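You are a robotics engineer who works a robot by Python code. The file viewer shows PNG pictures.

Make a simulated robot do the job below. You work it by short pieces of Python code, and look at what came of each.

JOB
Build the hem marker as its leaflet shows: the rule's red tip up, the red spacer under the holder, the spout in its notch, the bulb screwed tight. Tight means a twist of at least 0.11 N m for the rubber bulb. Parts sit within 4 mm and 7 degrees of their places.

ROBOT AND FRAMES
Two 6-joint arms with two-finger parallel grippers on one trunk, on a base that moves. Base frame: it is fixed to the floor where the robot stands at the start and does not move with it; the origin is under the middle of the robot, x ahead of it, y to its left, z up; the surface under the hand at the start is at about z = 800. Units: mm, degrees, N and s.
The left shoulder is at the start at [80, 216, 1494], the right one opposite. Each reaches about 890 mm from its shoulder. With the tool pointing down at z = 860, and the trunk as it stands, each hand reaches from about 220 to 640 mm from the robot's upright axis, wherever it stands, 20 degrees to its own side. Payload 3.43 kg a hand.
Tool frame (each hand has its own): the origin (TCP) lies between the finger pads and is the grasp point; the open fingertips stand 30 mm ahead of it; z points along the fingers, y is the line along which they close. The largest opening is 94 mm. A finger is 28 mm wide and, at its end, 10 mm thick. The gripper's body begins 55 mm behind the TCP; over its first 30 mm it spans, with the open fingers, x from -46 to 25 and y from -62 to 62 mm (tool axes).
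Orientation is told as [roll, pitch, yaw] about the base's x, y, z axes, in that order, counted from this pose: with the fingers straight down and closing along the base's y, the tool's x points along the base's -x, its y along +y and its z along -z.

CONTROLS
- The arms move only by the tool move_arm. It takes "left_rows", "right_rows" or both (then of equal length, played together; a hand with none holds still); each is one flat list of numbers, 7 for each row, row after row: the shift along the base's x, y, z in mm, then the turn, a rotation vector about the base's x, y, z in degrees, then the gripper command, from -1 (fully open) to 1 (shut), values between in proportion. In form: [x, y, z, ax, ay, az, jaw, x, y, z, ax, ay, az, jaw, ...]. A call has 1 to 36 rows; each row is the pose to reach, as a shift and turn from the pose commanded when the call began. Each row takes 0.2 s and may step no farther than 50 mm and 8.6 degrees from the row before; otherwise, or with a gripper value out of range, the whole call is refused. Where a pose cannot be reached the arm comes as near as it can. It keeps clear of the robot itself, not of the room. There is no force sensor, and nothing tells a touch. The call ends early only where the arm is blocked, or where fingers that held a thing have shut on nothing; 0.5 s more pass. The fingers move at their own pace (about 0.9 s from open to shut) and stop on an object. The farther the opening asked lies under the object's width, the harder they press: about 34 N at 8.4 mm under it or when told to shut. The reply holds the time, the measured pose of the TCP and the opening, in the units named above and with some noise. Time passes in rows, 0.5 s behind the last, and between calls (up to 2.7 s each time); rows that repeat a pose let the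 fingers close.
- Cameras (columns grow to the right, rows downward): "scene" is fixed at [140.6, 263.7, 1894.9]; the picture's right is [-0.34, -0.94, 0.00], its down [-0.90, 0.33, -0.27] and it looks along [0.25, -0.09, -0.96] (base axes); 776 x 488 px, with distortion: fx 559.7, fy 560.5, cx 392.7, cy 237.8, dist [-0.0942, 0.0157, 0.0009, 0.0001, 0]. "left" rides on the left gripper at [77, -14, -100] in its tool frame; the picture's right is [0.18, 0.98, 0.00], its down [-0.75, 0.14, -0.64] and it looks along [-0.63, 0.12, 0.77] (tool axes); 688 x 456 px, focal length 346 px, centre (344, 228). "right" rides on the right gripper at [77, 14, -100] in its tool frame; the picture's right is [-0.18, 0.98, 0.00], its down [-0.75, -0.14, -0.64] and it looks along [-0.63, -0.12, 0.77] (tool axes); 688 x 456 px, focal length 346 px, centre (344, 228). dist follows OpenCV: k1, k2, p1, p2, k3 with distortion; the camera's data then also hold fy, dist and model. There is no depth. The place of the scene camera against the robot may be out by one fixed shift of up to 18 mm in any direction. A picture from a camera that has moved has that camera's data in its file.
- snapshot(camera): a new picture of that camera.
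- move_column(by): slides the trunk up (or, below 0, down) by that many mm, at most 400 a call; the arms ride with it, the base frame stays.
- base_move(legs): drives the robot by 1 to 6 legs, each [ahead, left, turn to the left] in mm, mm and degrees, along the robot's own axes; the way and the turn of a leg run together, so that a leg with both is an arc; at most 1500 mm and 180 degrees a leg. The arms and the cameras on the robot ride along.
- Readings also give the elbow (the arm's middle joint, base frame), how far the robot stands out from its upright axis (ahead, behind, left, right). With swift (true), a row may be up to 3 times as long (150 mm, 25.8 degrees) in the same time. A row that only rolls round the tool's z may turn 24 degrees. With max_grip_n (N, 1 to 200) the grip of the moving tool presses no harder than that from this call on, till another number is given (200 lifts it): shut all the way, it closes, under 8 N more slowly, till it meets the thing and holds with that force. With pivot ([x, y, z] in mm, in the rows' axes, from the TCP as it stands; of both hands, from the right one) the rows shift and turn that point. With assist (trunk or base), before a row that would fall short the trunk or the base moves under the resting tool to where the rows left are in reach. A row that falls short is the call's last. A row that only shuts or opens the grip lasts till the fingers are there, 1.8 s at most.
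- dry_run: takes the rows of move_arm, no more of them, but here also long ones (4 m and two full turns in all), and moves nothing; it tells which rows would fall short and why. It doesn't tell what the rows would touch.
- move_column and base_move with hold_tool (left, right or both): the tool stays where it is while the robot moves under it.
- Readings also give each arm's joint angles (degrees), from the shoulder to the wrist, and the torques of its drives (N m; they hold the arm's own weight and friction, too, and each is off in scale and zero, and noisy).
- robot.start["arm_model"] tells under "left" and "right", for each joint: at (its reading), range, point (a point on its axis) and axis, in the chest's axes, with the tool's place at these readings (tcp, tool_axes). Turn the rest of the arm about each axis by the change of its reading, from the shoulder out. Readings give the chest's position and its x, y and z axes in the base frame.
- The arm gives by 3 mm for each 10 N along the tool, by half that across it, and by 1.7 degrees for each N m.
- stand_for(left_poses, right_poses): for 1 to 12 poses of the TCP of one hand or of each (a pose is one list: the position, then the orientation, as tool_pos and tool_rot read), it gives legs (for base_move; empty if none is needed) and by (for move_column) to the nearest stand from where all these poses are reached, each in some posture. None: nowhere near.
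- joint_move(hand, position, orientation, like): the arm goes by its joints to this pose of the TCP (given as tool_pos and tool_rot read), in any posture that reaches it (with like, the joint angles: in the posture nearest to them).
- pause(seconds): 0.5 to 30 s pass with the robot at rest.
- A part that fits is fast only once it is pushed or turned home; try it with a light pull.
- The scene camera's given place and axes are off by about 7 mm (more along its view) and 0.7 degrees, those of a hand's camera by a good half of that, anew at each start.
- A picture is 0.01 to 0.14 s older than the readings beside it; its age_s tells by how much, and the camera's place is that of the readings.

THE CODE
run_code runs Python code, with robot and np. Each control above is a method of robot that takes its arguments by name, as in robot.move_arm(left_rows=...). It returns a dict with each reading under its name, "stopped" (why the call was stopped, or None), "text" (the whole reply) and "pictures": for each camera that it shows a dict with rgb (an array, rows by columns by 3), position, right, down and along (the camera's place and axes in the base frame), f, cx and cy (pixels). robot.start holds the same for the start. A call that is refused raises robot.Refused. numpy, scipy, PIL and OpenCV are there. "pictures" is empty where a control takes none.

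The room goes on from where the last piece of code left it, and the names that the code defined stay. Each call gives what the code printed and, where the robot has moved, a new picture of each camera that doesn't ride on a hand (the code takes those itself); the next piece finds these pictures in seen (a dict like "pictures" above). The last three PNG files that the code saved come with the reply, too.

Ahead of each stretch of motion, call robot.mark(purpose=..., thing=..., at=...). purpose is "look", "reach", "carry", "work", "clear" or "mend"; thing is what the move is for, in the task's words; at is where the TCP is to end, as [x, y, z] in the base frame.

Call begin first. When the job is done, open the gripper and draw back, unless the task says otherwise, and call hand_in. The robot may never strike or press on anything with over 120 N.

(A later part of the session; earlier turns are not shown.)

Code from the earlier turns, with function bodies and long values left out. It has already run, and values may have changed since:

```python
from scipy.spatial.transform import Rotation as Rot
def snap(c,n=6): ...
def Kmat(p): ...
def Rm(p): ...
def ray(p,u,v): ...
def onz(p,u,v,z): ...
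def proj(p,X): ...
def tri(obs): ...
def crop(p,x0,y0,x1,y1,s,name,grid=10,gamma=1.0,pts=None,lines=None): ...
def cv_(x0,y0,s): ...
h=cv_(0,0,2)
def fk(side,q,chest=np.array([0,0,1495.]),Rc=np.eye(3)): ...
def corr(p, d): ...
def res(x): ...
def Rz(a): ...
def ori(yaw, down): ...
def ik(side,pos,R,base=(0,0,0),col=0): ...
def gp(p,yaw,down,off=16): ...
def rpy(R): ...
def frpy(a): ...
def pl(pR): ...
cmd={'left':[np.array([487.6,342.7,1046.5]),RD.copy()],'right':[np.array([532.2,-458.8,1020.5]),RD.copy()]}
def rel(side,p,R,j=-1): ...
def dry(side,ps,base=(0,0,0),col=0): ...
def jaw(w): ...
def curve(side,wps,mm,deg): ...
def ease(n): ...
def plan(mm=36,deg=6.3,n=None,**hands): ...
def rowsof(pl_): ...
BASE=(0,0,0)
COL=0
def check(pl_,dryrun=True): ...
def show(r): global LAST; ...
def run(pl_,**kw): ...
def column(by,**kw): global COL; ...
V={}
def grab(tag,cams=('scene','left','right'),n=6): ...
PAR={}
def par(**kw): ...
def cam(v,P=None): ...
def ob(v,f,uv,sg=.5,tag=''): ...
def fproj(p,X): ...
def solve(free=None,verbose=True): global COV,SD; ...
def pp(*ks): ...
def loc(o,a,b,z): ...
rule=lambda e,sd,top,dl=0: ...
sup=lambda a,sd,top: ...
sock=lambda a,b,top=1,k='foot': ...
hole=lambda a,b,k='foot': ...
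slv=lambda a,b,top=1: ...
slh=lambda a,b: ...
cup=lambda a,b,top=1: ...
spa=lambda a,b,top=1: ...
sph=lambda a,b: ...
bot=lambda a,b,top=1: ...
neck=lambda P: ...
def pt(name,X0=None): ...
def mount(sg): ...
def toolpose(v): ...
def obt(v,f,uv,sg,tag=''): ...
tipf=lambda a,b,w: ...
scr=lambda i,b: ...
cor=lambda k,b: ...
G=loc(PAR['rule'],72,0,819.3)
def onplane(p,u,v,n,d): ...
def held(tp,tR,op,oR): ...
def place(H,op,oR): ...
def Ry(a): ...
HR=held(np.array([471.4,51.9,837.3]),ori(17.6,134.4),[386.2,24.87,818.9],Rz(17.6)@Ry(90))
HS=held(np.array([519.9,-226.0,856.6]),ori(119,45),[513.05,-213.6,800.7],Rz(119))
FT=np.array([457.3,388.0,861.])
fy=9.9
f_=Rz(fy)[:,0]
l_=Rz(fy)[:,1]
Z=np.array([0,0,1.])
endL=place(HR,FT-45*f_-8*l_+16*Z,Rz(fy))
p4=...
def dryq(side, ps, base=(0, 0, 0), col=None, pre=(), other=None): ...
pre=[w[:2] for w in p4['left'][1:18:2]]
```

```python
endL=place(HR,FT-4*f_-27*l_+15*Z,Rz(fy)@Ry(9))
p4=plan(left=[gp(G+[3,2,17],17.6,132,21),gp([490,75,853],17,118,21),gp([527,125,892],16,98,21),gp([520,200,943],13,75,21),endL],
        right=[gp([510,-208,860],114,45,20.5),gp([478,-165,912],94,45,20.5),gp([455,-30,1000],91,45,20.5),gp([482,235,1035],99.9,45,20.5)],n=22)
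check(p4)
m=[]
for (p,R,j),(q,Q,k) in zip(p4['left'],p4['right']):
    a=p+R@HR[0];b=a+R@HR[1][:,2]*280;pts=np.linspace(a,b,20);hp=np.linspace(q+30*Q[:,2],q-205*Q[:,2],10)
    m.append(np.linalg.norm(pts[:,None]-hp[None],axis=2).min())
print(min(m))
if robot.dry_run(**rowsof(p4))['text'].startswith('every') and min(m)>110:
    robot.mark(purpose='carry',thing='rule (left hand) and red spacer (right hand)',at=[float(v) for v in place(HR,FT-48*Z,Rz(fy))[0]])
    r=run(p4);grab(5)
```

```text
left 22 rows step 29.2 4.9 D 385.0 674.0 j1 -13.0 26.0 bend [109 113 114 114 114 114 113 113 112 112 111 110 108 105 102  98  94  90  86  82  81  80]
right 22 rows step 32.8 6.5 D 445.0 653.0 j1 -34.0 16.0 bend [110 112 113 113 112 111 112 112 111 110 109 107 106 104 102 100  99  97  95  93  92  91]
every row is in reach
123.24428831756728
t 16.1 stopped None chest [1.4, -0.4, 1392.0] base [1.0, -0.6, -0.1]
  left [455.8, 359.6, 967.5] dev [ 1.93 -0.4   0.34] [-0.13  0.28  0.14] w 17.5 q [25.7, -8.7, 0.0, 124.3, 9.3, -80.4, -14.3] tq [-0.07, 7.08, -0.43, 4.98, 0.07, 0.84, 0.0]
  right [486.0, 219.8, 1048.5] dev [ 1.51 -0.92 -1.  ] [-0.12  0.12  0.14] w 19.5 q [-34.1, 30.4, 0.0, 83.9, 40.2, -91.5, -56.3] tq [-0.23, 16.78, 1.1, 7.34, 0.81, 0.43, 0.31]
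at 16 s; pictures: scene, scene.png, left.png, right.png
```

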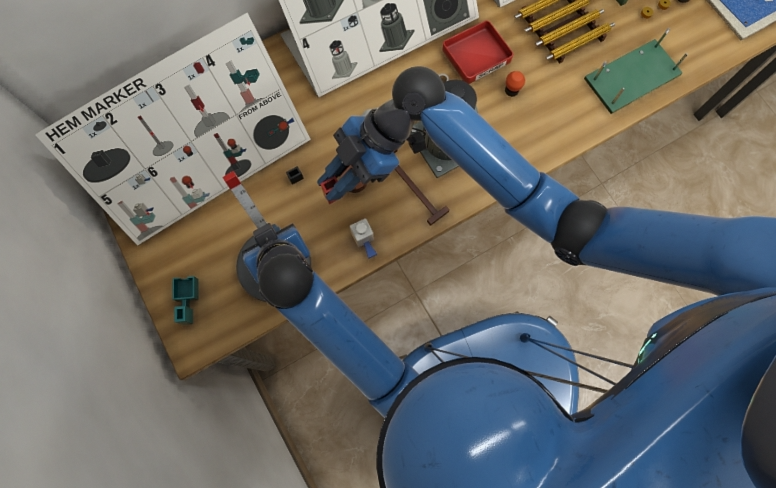

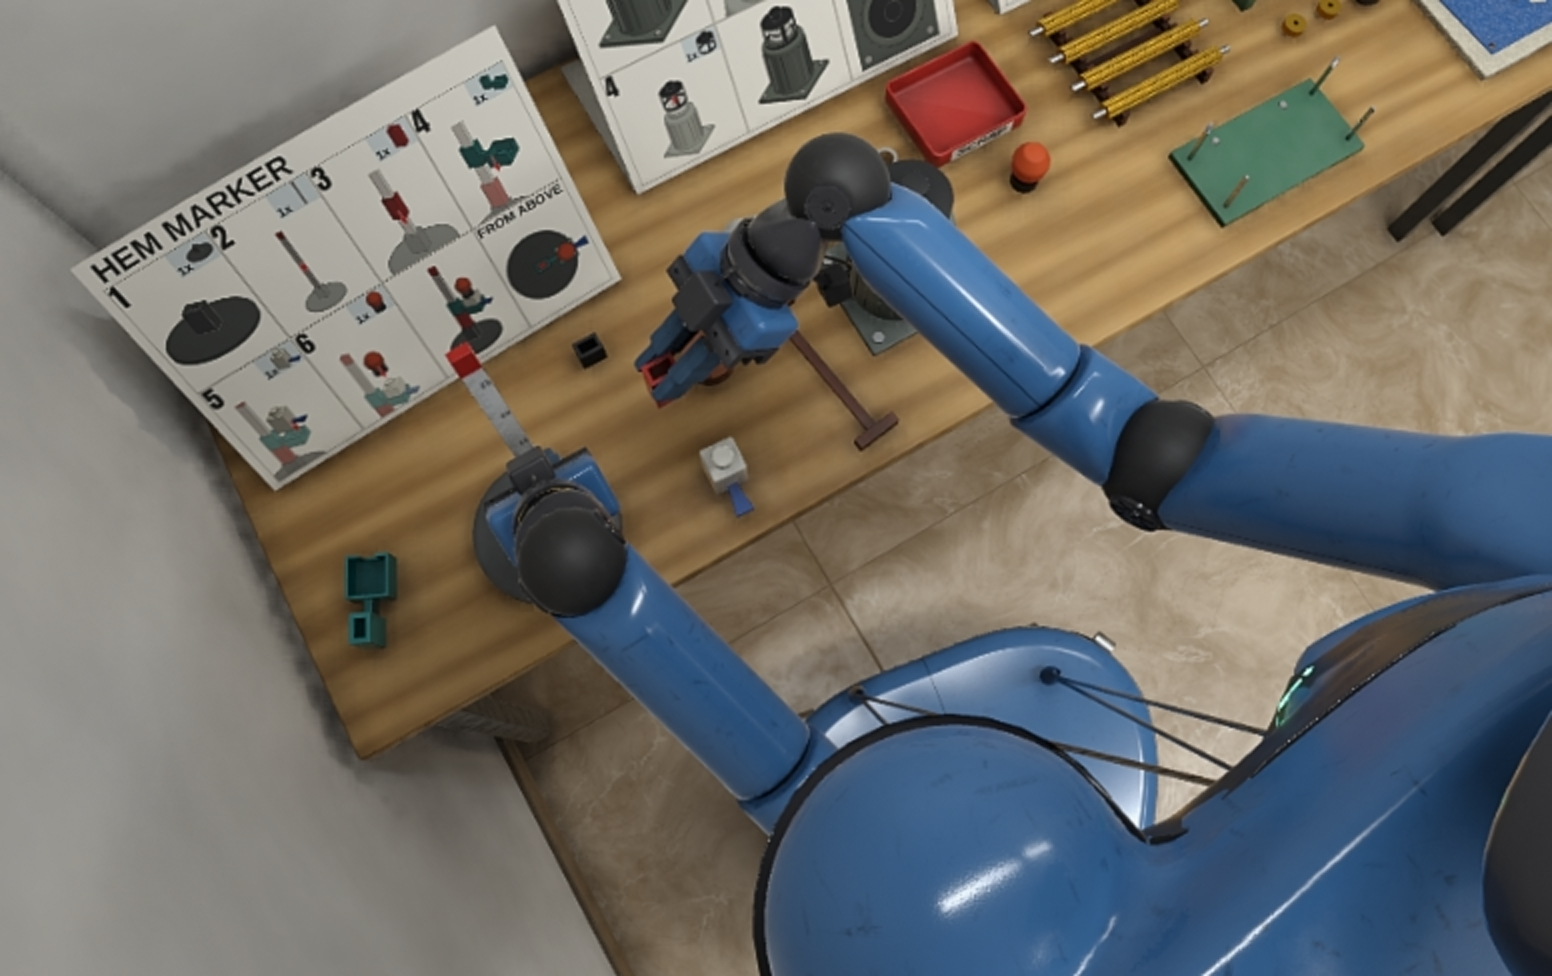

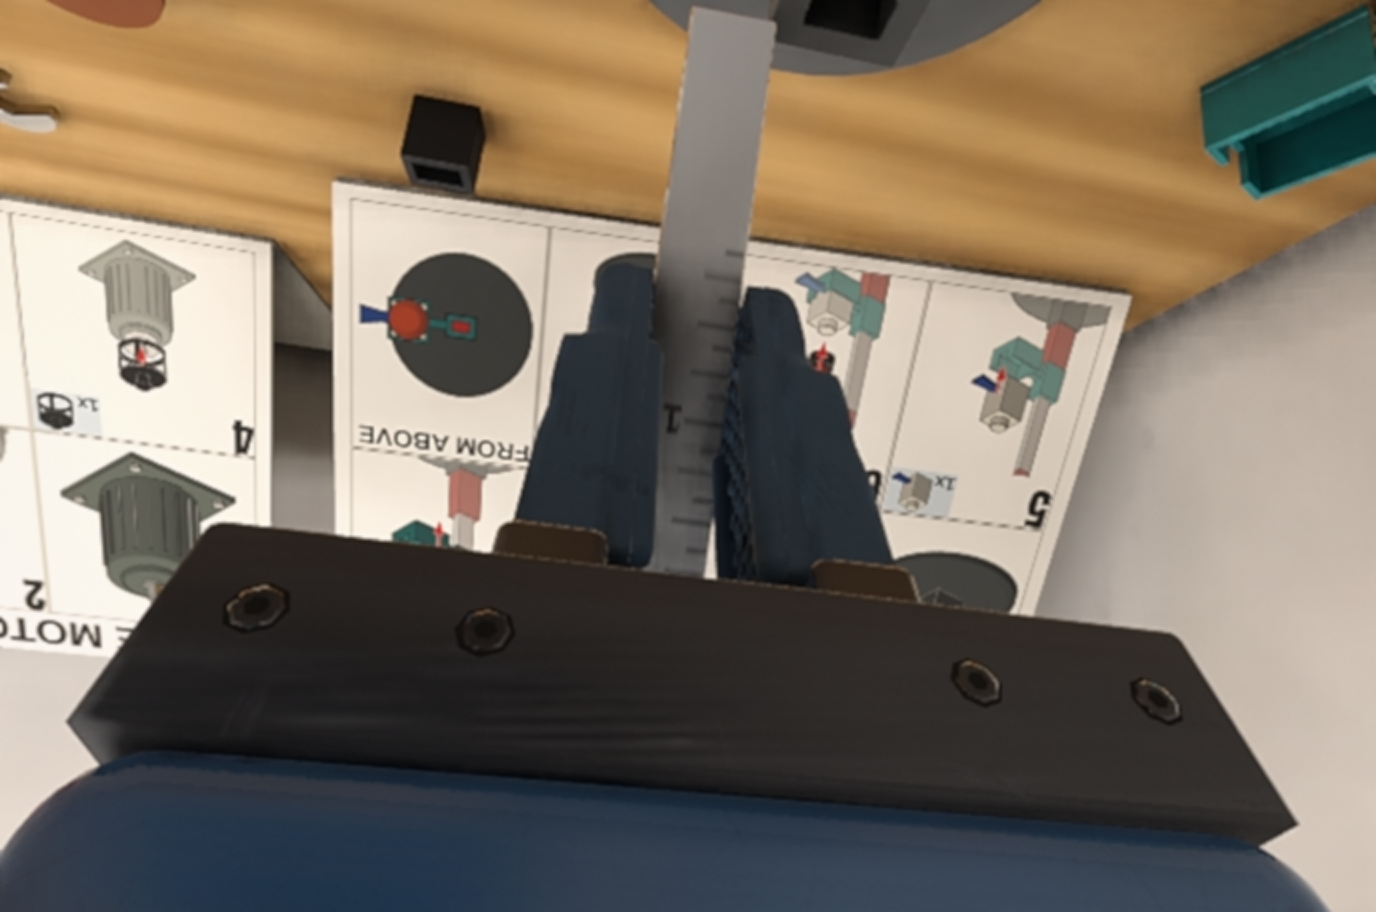

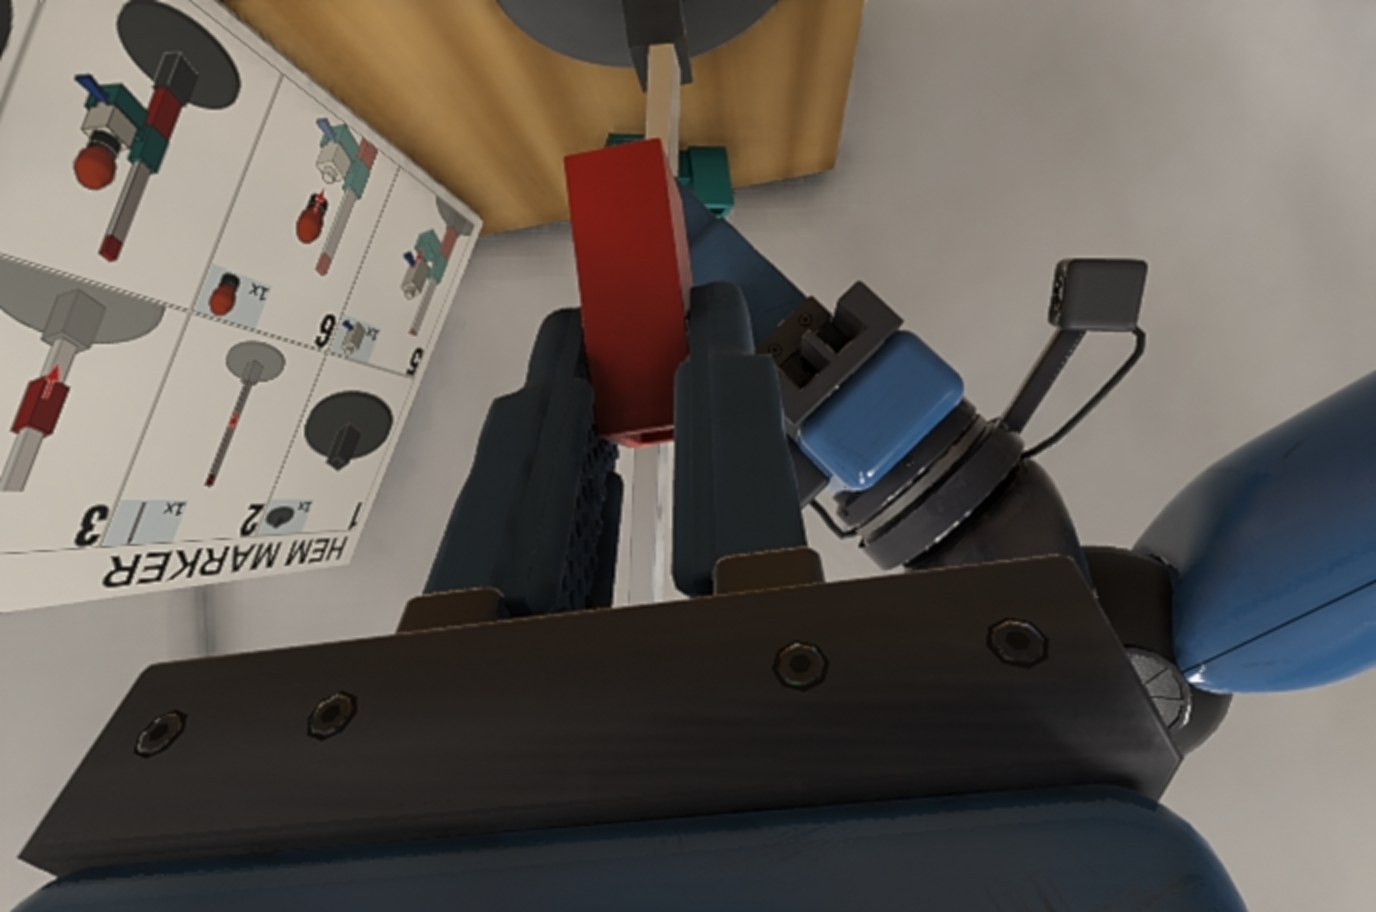

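```python
crop(V['L5'],330,0,480,50,10,'a.png',gamma=.6)
crop(V['R5'],295,0,380,75,14,'b.png',gamma=.5)
crop(V['S5'],210,160,280,240,12,'c.png',gamma=.8)
```

```text
at 16 s; pictures: a.png, b.png, c.png
```

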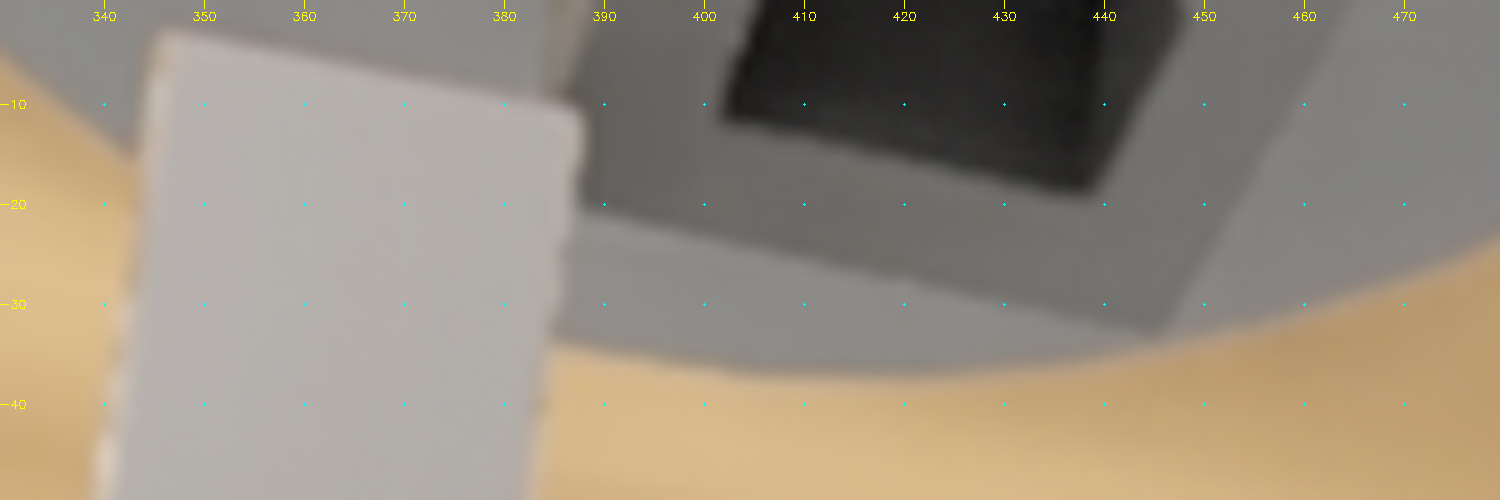

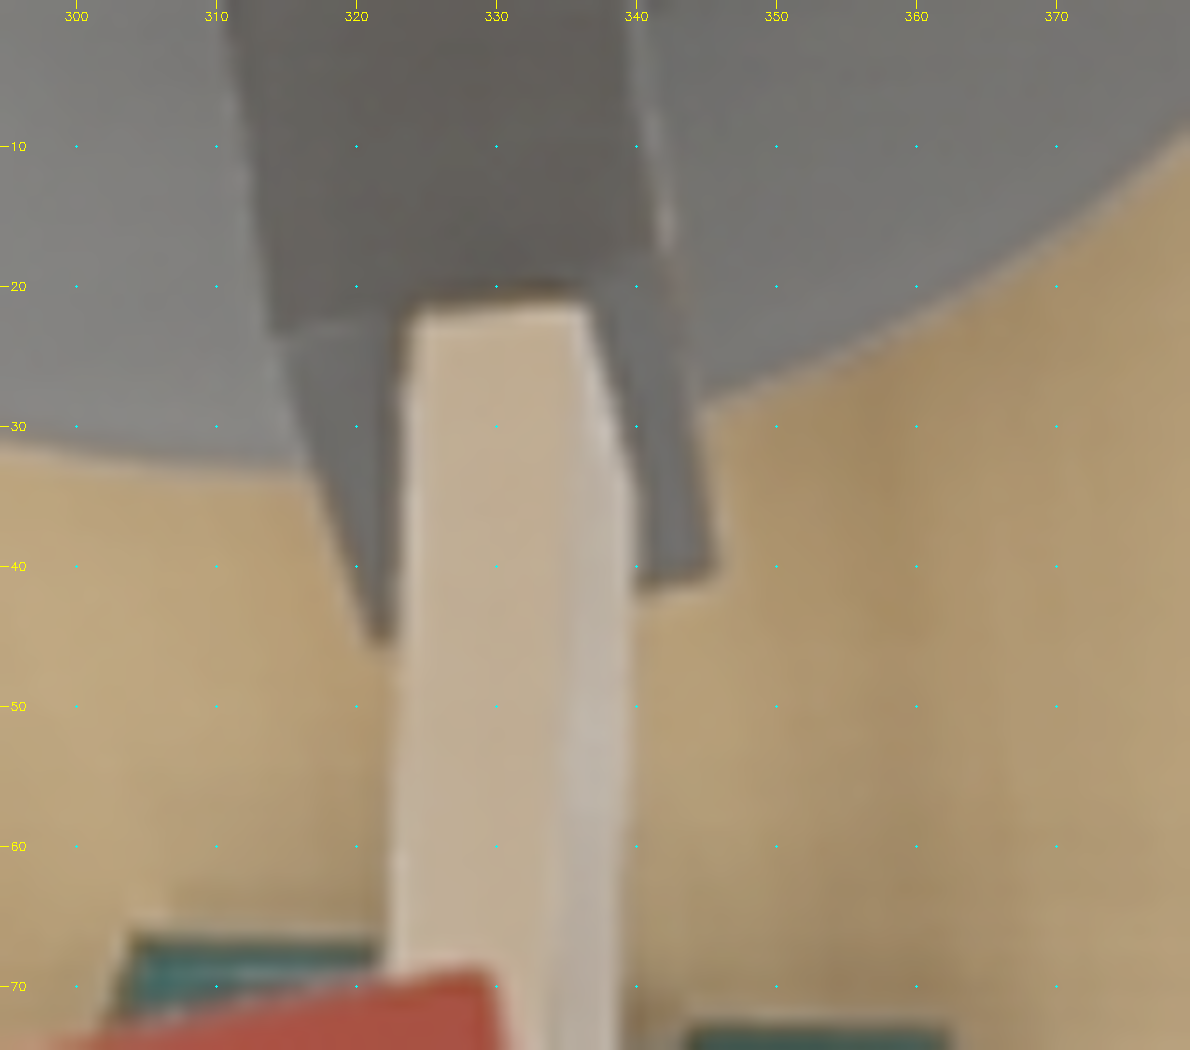

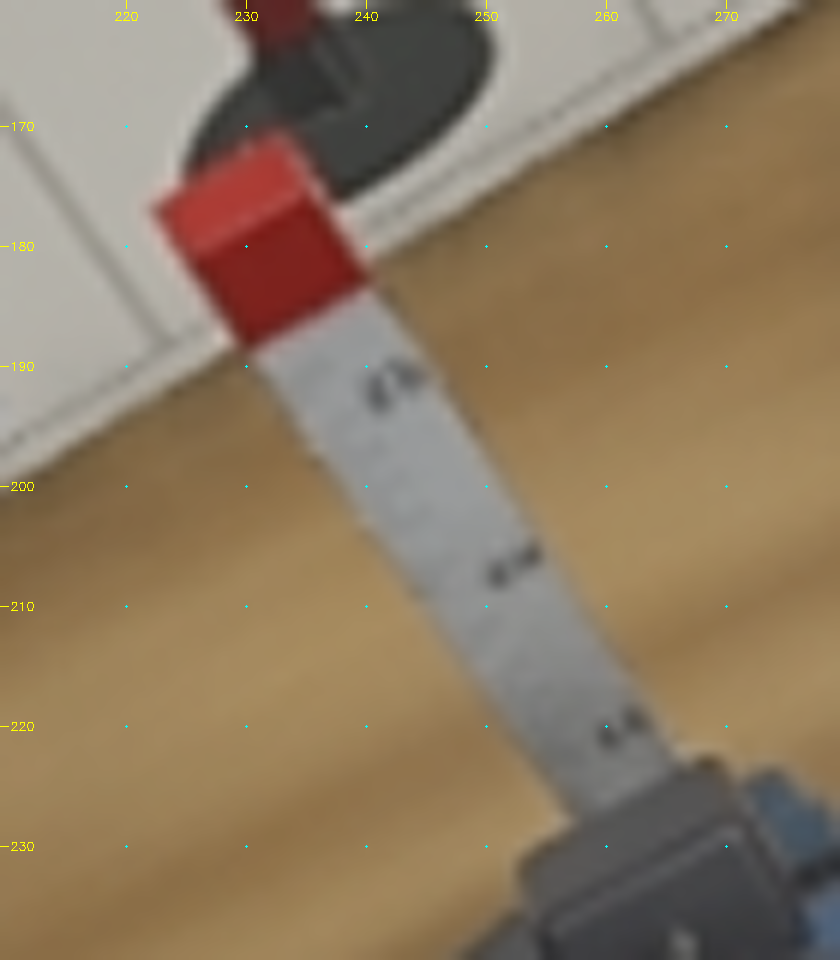

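```python
_tc={}
def tpose(v,P):
    n=P.get('n'+v,np.zeros(6));key=(v,n.tobytes())
    if key not in _tc:
        if len(_tc)>500:_tc.clear()
        m=V[v[0]+'T'];p=corr(V[v],n);R=Rm(p).T@Rm(m);_tc[key]=(p['position']-R@m['position'],R)
    return _tc[key]
def rv(d): return Rot.from_rotvec(np.radians(d)).as_matrix()
HR0=HR
par(hr=(np.zeros(6),[1.5,.4,1.5,.3,1,.3]))
def Hof(H0,k,P=None):
    P=PAR if P is None else P;return H0[0]+H0[1]@P[k][:3],H0[1]@rv(P[k][3:])
def inh(H0,k,fl,v=None):
    def f(P):
        o,R=Hof(H0,k,P);X=o+R@fl(P)
        if v is None:return X
        p,Q=tpose(v,P);return p+Q@X
    return f
rl=lambda a,b,e:(lambda P:np.array([a*P['ruled'][2]/2,b*P['ruled'][1]/2,e*P['ruled'][0]]))
c=cv_(330,0,10)
obt('LT',inh(HR0,'hr',rl(-1,-1,0)),c(157,28),.5,'hr');obt('LT',inh(HR0,'hr',rl(-1,1,0)),c(588,106),.5,'hr')
for f,q in [(hole(1,-1),(718,122)),(hole(1,1),(1094,201)),(sock(1,1),(1162,336))]: ob('L5',f,c(*q),.4,str(q))
for f,q in [(cup(1,-1,0),(1200,89)),(cup(1,-1),(1205,149)),(cup(1,1),(1256,199)),(pt('leafR'),(333,182)),(pt('leafL'),(1131,296))]: ob('L5',f,h(*q),.8,str(q))
c=cv_(295,0,14)
for f,q in [(sock(1,-1),(272,338)),(sock(1,1),(369,650)),(sock(-1,1),(722,577)),(sock(-1,-1),(656,250)),(inh(HR0,'hr',rl(1,-1,0),'L5'),(413,314)),(inh(HR0,'hr',rl(-1,-1,0),'L5'),(583,298))]: ob('R5',f,c(*q),.4,str(q))
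ob('R5',pt('leafL'),h(484,222),.8);ob('R5',cup(1,-1,0),c(131,932),.7)
c=cv_(210,160,12)
for ab,q in [((1,1),(152,208)),((1,-1),(279,129)),((-1,-1),(316,186)),((-1,1),(187,260))]: ob('S5',inh(HR0,'hr',rl(*ab,1),'L5'),c(*q),.35,str(q))
solve();pp('cL','cR','zt','ruled','foot','footd','hr','hold','holdd','nL5','nR5')
p,R=tpose('L5',PAR);print(p-cmd['left'][0],np.degrees(Rot.from_matrix(R@cmd['left'][1].T).as_rotvec()))
HR=Hof(HR0,'hr');print(p+R@HR[0],Rot.from_matrix(R@HR[1]).as_euler('xyz',degrees=True))
p,R=tpose('R5',PAR);print(p-cmd['right'][0],np.degrees(Rot.from_matrix(R@cmd['right'][1].T).as_rotvec()))
```

```text
cost 68.4931119866144 n 184
S0 rms 0.26 []
L0 rms 0.28 []
R0 rms 0.21 []
L1 rms 0.27 []
R1 rms 0.34 []
LT rms 0.50 []
RT rms 0.33 []
L2 rms 0.19 []
R2 rms 0.31 []
L5 rms 0.37 []
R5 rms 0.32 []
S5 rms 0.29 []
cL [ 0.04  2.31  3.43 -0.25 -0.05  0.25] +- [0.19 0.46 0.56 0.13 0.08 0.06]
cR [ 6.88 -1.54  1.43 -0.52  0.22  0.13] +- [0.26 0.45 0.57 0.1  0.1  0.08]
zt [800.33] +- [0.51]
ruled [278.66  17.68   9.88  13.22] +- [0.69 0.22 0.29 0.43]
foot [457.01 388.38  10.02] +- [0.46 0.47 0.31]
footd [24.58 32.2  10.89 18.61 60.14 12.75] +- [0.25 0.27 0.28 0.24 0.56 1.88]
hr [-0.26  0.18  2.38 -0.05  0.19  0.26] +- [0.52 0.24 0.49 0.18 0.32 0.36]
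hold [416.65 581.91 -15.31] +- [0.65 0.88 0.25]
holdd [29.4  20.49 19.93 10.92 43.39 54.18 42.84 23.95] +- [0.53 0.5  0.54 0.53 0.51 0.29 0.26 0.47]
nL5 [-0.27  0.56  0.01 -0.06 -0.01  0.02] +- [0.36 0.47 0.36 0.08 0.07 0.07]
nR5 [ 0.01 -0.16 -0.15  0.02 -0.01 -0.  ] +- [0.35 0.39 0.4  0.07 0.07 0.08]
[ 0.54 -0.04 -2.34] [-0.07  0.35  0.22]
[458.08 360.77 876.02] [-0.01  9.55 10.39]
[ 1.13 -2.47 -0.81] [-0.19  0.12  0.06]
at 16 s; pictures: none, as the robot has not moved
```

```python
def bias(side,v):
    p,R=tpose(v,PAR);return p-V[v]['cmd'][0],R@V[v]['cmd'][1].T
def tocmd(b,pR): return pR[0]-b[0],b[1].T@pR[1]
bL=bias('left','L5')
FT=np.array([457.0,388.4,860.5]);fy=10.0;f_=Rz(fy)[:,0];l_=Rz(fy)[:,1]
p5=plan(n=5,left=[tocmd(bL,place(HR,FT+3*Z,Rz(fy)))]);check(p5)
robot.mark(purpose='carry',thing='rule',at=[float(v) for v in place(HR,FT-48*Z,Rz(fy))[0]])
r=run(p5);grab(6)
crop(V['L6'],310,0,430,50,12,'a.png',gamma=.6)
crop(V['R6'],295,0,380,75,14,'b.png',gamma=.5)
crop(V['S6'],195,180,285,260,12,'c.png',gamma=.8)
```

```text
left 5 rows step 7.5 2.2 D 385.0 394.0 j1 27.0 34.0 bend [78 74 71 68 66]
every row is in reach
t 17.3 stopped None chest [1.1, -0.4, 1392.0] base [1.0, -0.6, -0.1]
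  left [438.6, 384.9, 952.4] dev [ 0.27 -0.18 -0.38] [-0.26 -0.09  0.27] w 17.5 q [34.1, -14.7, 0.0, 122.7, 19.1, -65.7, -25.3] tq [1.06, 4.74, -0.71, 5.75, 0.38, 1.07, -0.17]
  right [485.7, 219.4, 1048.4] dev [ 1.21 -1.32 -1.1 ] [-0.  -0.  -0.1] w 19.5 q [-34.1, 30.3, 0.0, 83.9, 40.2, -91.5, -56.3] tq [0.0, 17.0, 1.86, 6.98, 0.8, 0.39, 0.25]
at 17 s; pictures: scene, a.png, b.png, c.png
```

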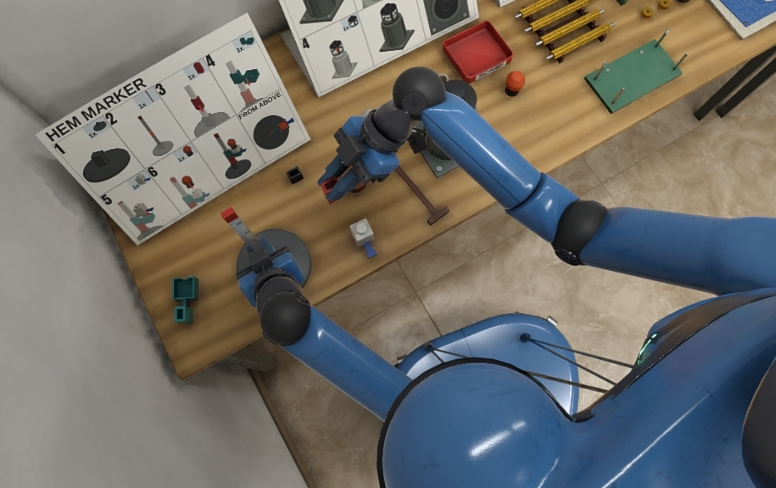

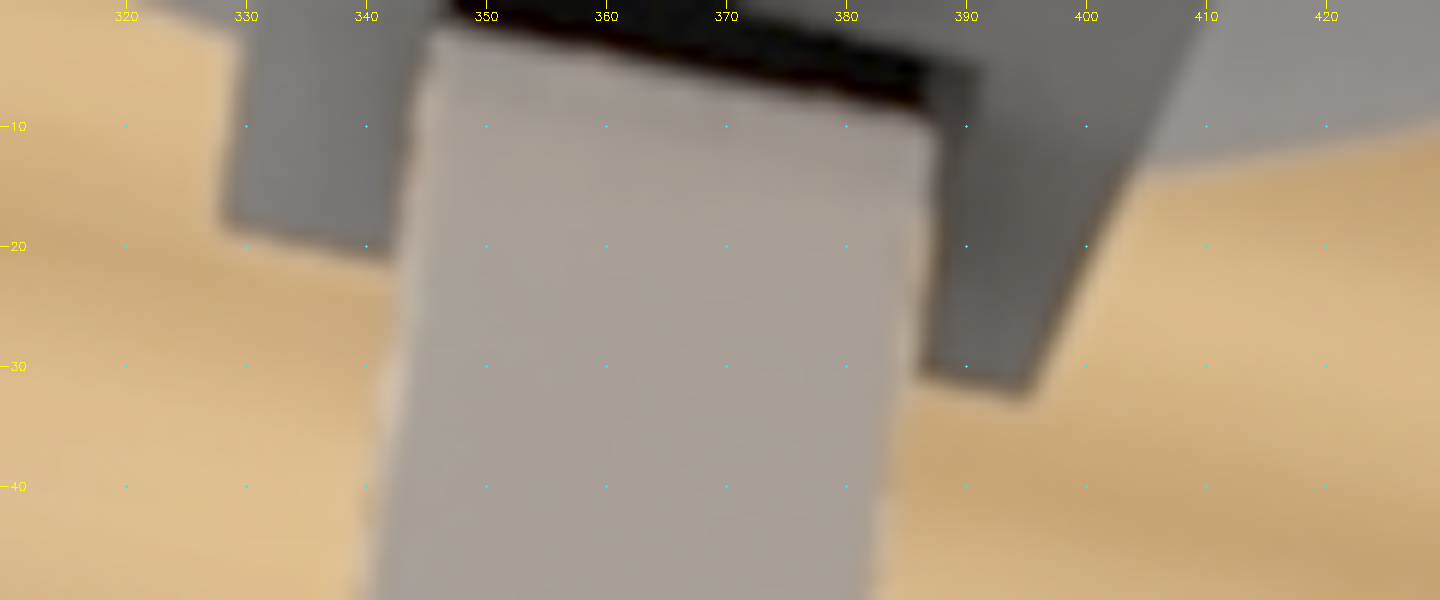

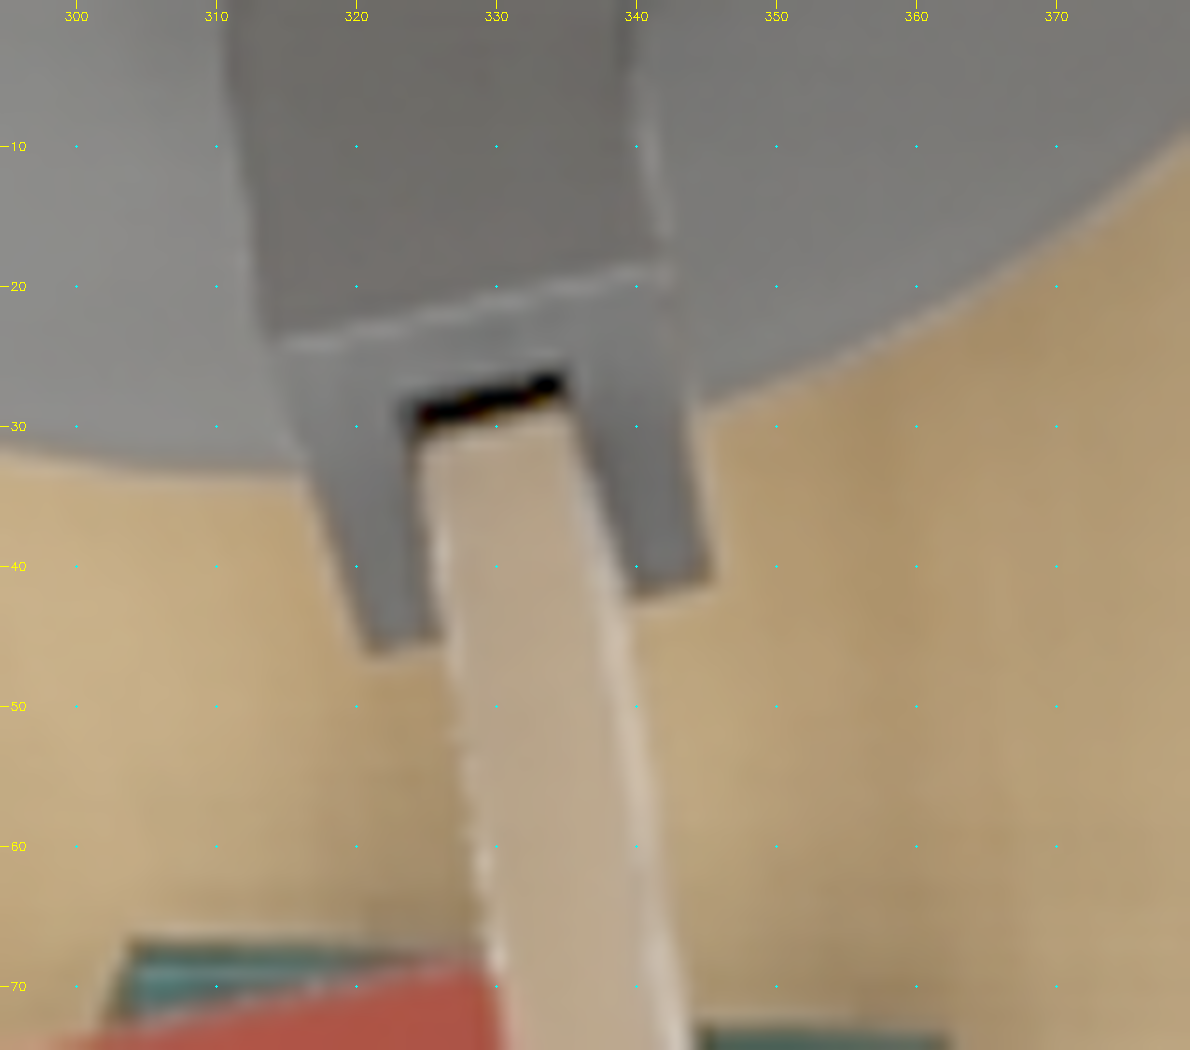

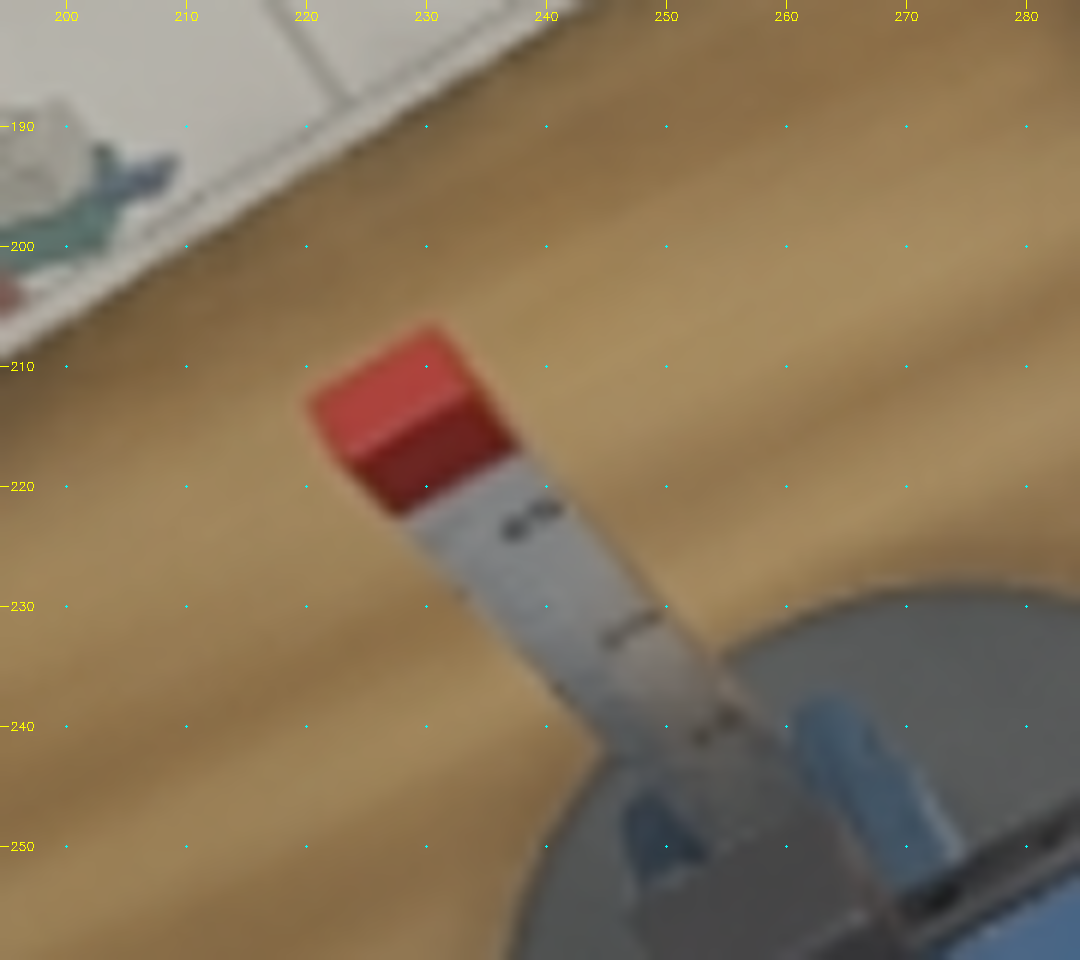

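```python
c=cv_(310,0,12)
for f,q in [(hole(-1,1),(988,66)),(sock(1,-1),(220,231)),(sock(1,1),(1033,404))]: ob('L6',f,c(*q),.4,str(q))
c=cv_(295,0,14)
for f,q in [(sock(1,-1),(272,341)),(sock(1,1),(368,658)),(sock(-1,1),(718,585)),(sock(-1,-1),(654,258)),(hole(1,-1),(398,401)),(hole(-1,-1),(568,365)),(inh(HR0,'hr',rl(1,-1,0),'L6'),(419,432)),(inh(HR0,'hr',rl(-1,-1,0),'L6'),(567,402))]: ob('R6',f,c(*q),.35,str(q))
c=cv_(195,180,12)
for ab,q in [((1,1),(304,402)),((1,-1),(435,321)),((-1,-1),(477,389)),((-1,1),(343,462))]: ob('S6',inh(HR0,'hr',rl(*ab,1),'L6'),c(*q),.35,str(q))
solve(verbose=False);pp('ruled','foot','footd','hr')
HR=Hof(HR0,'hr');p,R=tpose('L6',PAR);FT=np.array([*PAR['foot'][:2],PAR['zt'][0]+PAR['footd'][4]]);fy=PAR['foot'][2]
print(FT,Rz(fy).T@(p+R@HR[0]-FT),Rot.from_matrix(R@HR[1]).as_euler('xyz',degrees=True),bias('left','L6')[0])
```

```text
ruled [278.58  17.73   9.7   13.29] +- [0.65 0.21 0.23 0.42]
foot [457.09 387.89   9.69] +- [0.41 0.42 0.25]
footd [24.28 32.31 10.72 18.56 60.79 13.44] +- [0.2  0.21 0.23 0.21 0.52 1.84]
hr [-0.66  0.13  2.41 -0.04  0.13  0.33] +- [0.46 0.22 0.45 0.17 0.29 0.38]
[457.09 387.89 861.74] [-0.49 -0.92  3.16] [-0.3  -0.35 10.25] [ 0.2  -1.11 -1.05]
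at 17 s; pictures: none, as the robot has not moved
```

```python
fy=9.85;f_=Rz(fy)[:,0];l_=Rz(fy)[:,1];bL=bias('left','L6')
p6={'left':[(*tocmd(bL,place(HR,FT+z*Z,Rz(fy))),1.) for z in (2.6,1.8,0.5,-1.5,-4)]}
robot.mark(purpose='carry',thing='rule',at=[float(v) for v in place(HR,FT-48*Z,Rz(fy))[0]])
r=run(p6);grab(7)
crop(V['L7'],310,0,430,60,12,'a.png',gamma=.6)
crop(V['R7'],295,0,380,75,14,'b.png',gamma=.5)
import os
for f in ('scene.png','left.png','right.png'): os.remove(f)
```

```text
t 18.8 stopped None chest [-0.1, -0.7, 1390.6] base [1.0, -0.6, -0.1]
  left [439.8, 387.0, 948.8] dev [0.57 1.16 3.07] [ 0.32 -0.76  0.06] w 17.5 q [34.5, -14.8, 0.0, 121.9, 19.5, -64.7, -26.9] tq [1.16, 2.05, -0.29, 1.23, -0.54, -0.44, -0.07]
  right [485.2, 218.0, 1047.5] dev [ 0.71 -2.72 -2.  ] [ 0.1   0.02 -0.2 ] w 19.5 q [-34.1, 30.3, 0.0, 83.8, 40.2, -91.5, -56.3] tq [-0.95, 17.92, 0.9, 6.68, 0.72, 0.64, 0.32]
at 19 s; pictures: scene, a.png, b.png
```

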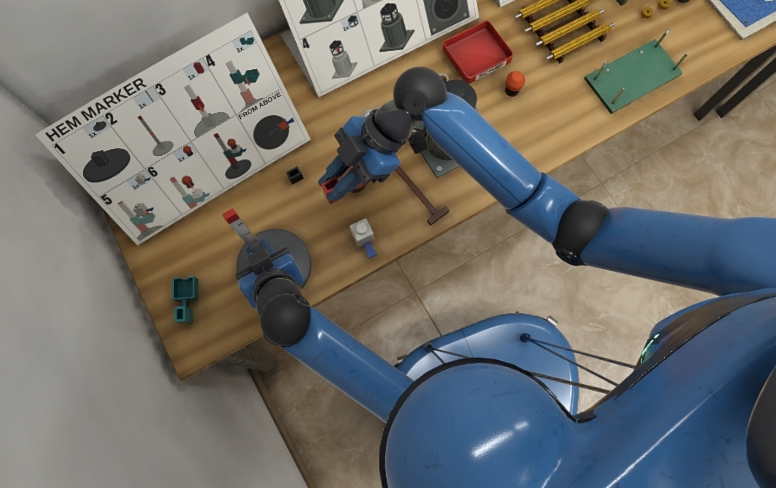

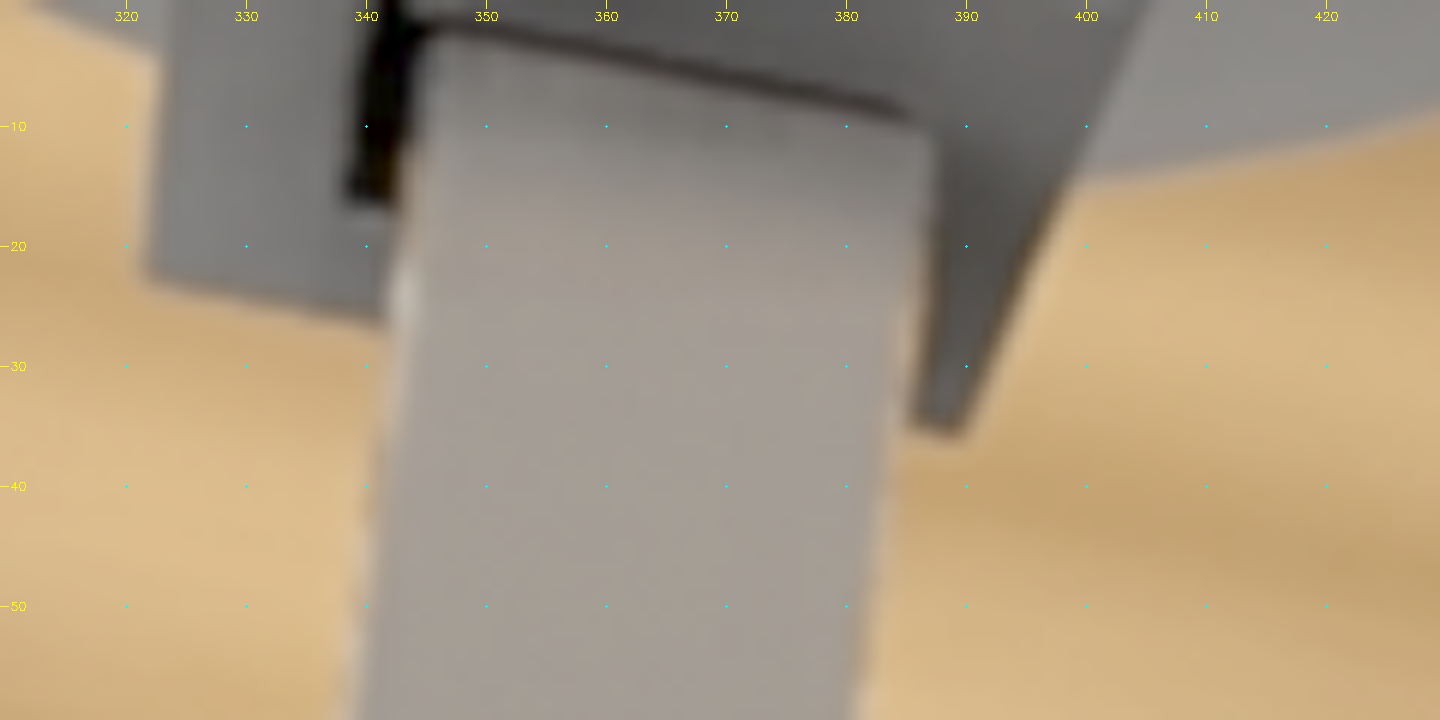

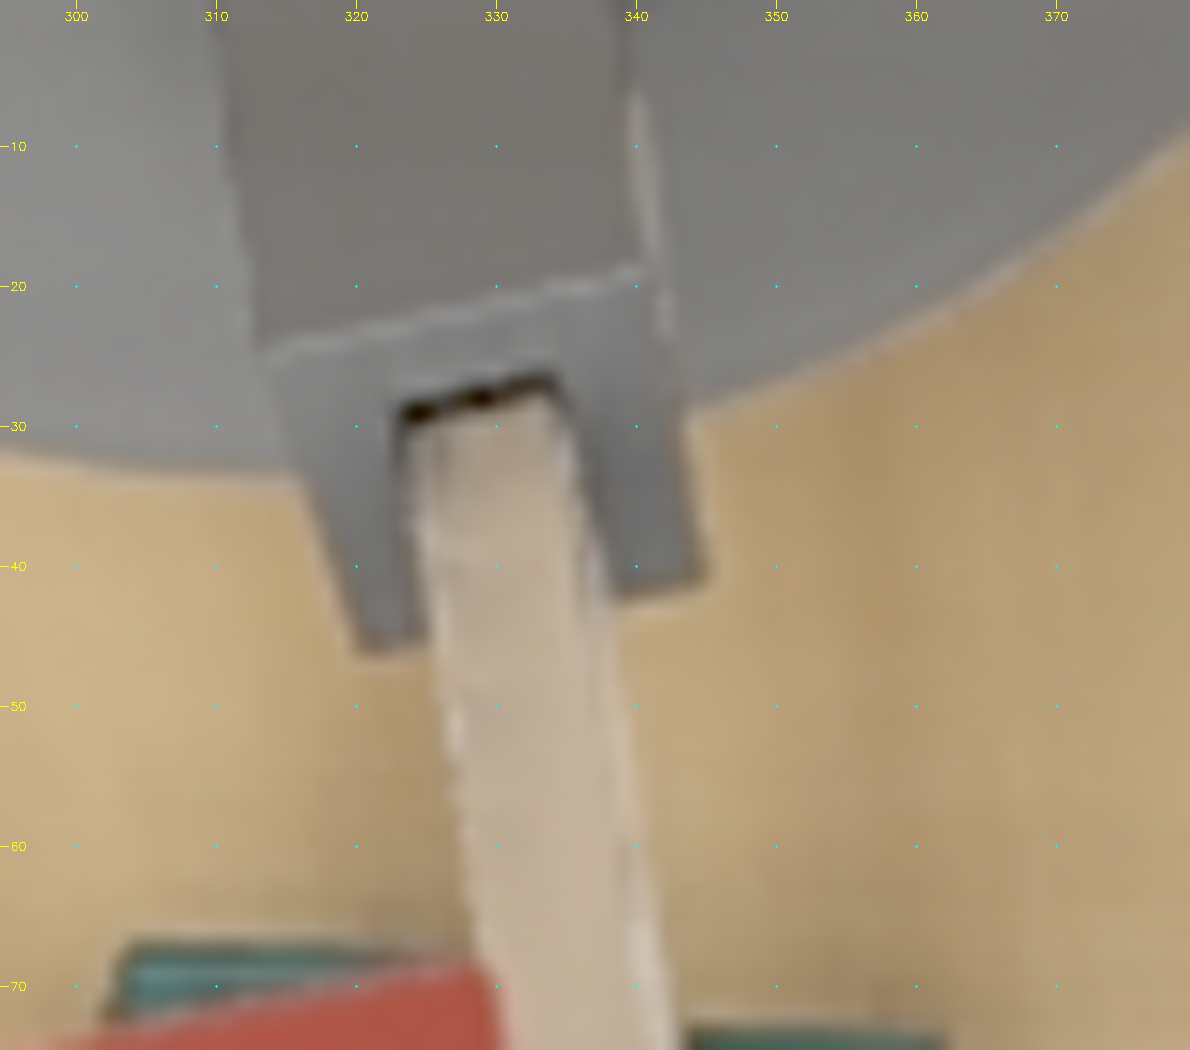

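```python
c=cv_(310,0,12)
for f,q in [(hole(1,-1),(343,204)),(sock(1,-1),(141,282)),(sock(1,1),(965,440))]: ob('L7',f,c(*q),.4,str(q))
c=cv_(295,0,14)
for f,q in [(sock(1,-1),(260,346)),(sock(1,1),(357,660)),(sock(-1,1),(712,586)),(sock(-1,-1),(646,260)),(hole(1,-1),(391,405)),(hole(-1,-1),(558,369)),(inh(HR0,'hr',rl(1,-1,0),'L7'),(402,425)),(inh(HR0,'hr',rl(-1,-1,0),'L7'),(553,390))]: ob('R7',f,c(*q),.35,str(q))
solve(['nL7','nR7','foot','hr','footd','ruled','nL6','nR6','nL5','nR5'],verbose=False);pp('ruled','foot','footd','hr')
HR=Hof(HR0,'hr');p,R=tpose('L7',PAR);FT=np.array([*PAR['foot'][:2],PAR['zt'][0]+PAR['footd'][4]])
print(FT,Rz(fy).T@(p+R@HR[0]-FT),Rot.from_matrix(R@HR[1]).as_euler('xyz',degrees=True),bias('left','L7')[0])
print(Rz(fy).T@(cmd['left'][0]+cmd['left'][1]@HR[0]-FT))
grab('7b',('left',));crop(V['L7b'],310,0,430,60,12,'a.png',gamma=.6);print(V['L7']['age_s'],V['L6']['age_s'],V['L7b']['age_s'],V['L7b']['position'],V['L7']['position'])
```

```text
ruled [278.58  17.73   9.69  13.29] +- [0.29 0.2  0.19 0.21]
foot [457.05 387.81   9.64] +- [0.12 0.14 0.2 ]
footd [24.24 32.3  10.72 18.38 61.04 13.74] +- [0.16 0.16 0.2  0.19 0.31 1.71]
hr [-0.98  0.09  2.62 -0.05  0.13  0.32] +- [0.32 0.18 0.27 0.08 0.09 0.37]
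[457.05 387.81 861.99] [0.22 1.89 0.32] [ 0.48 -0.75  9.65] [-0.66 -0.06  3.06]
[-0.15  1.51 -2.96]
0.042 0.029 0.042 [317.9 350.9 961.3] [317.9 350.9 961.3]
at 19 s; pictures: left.png, a.png
```

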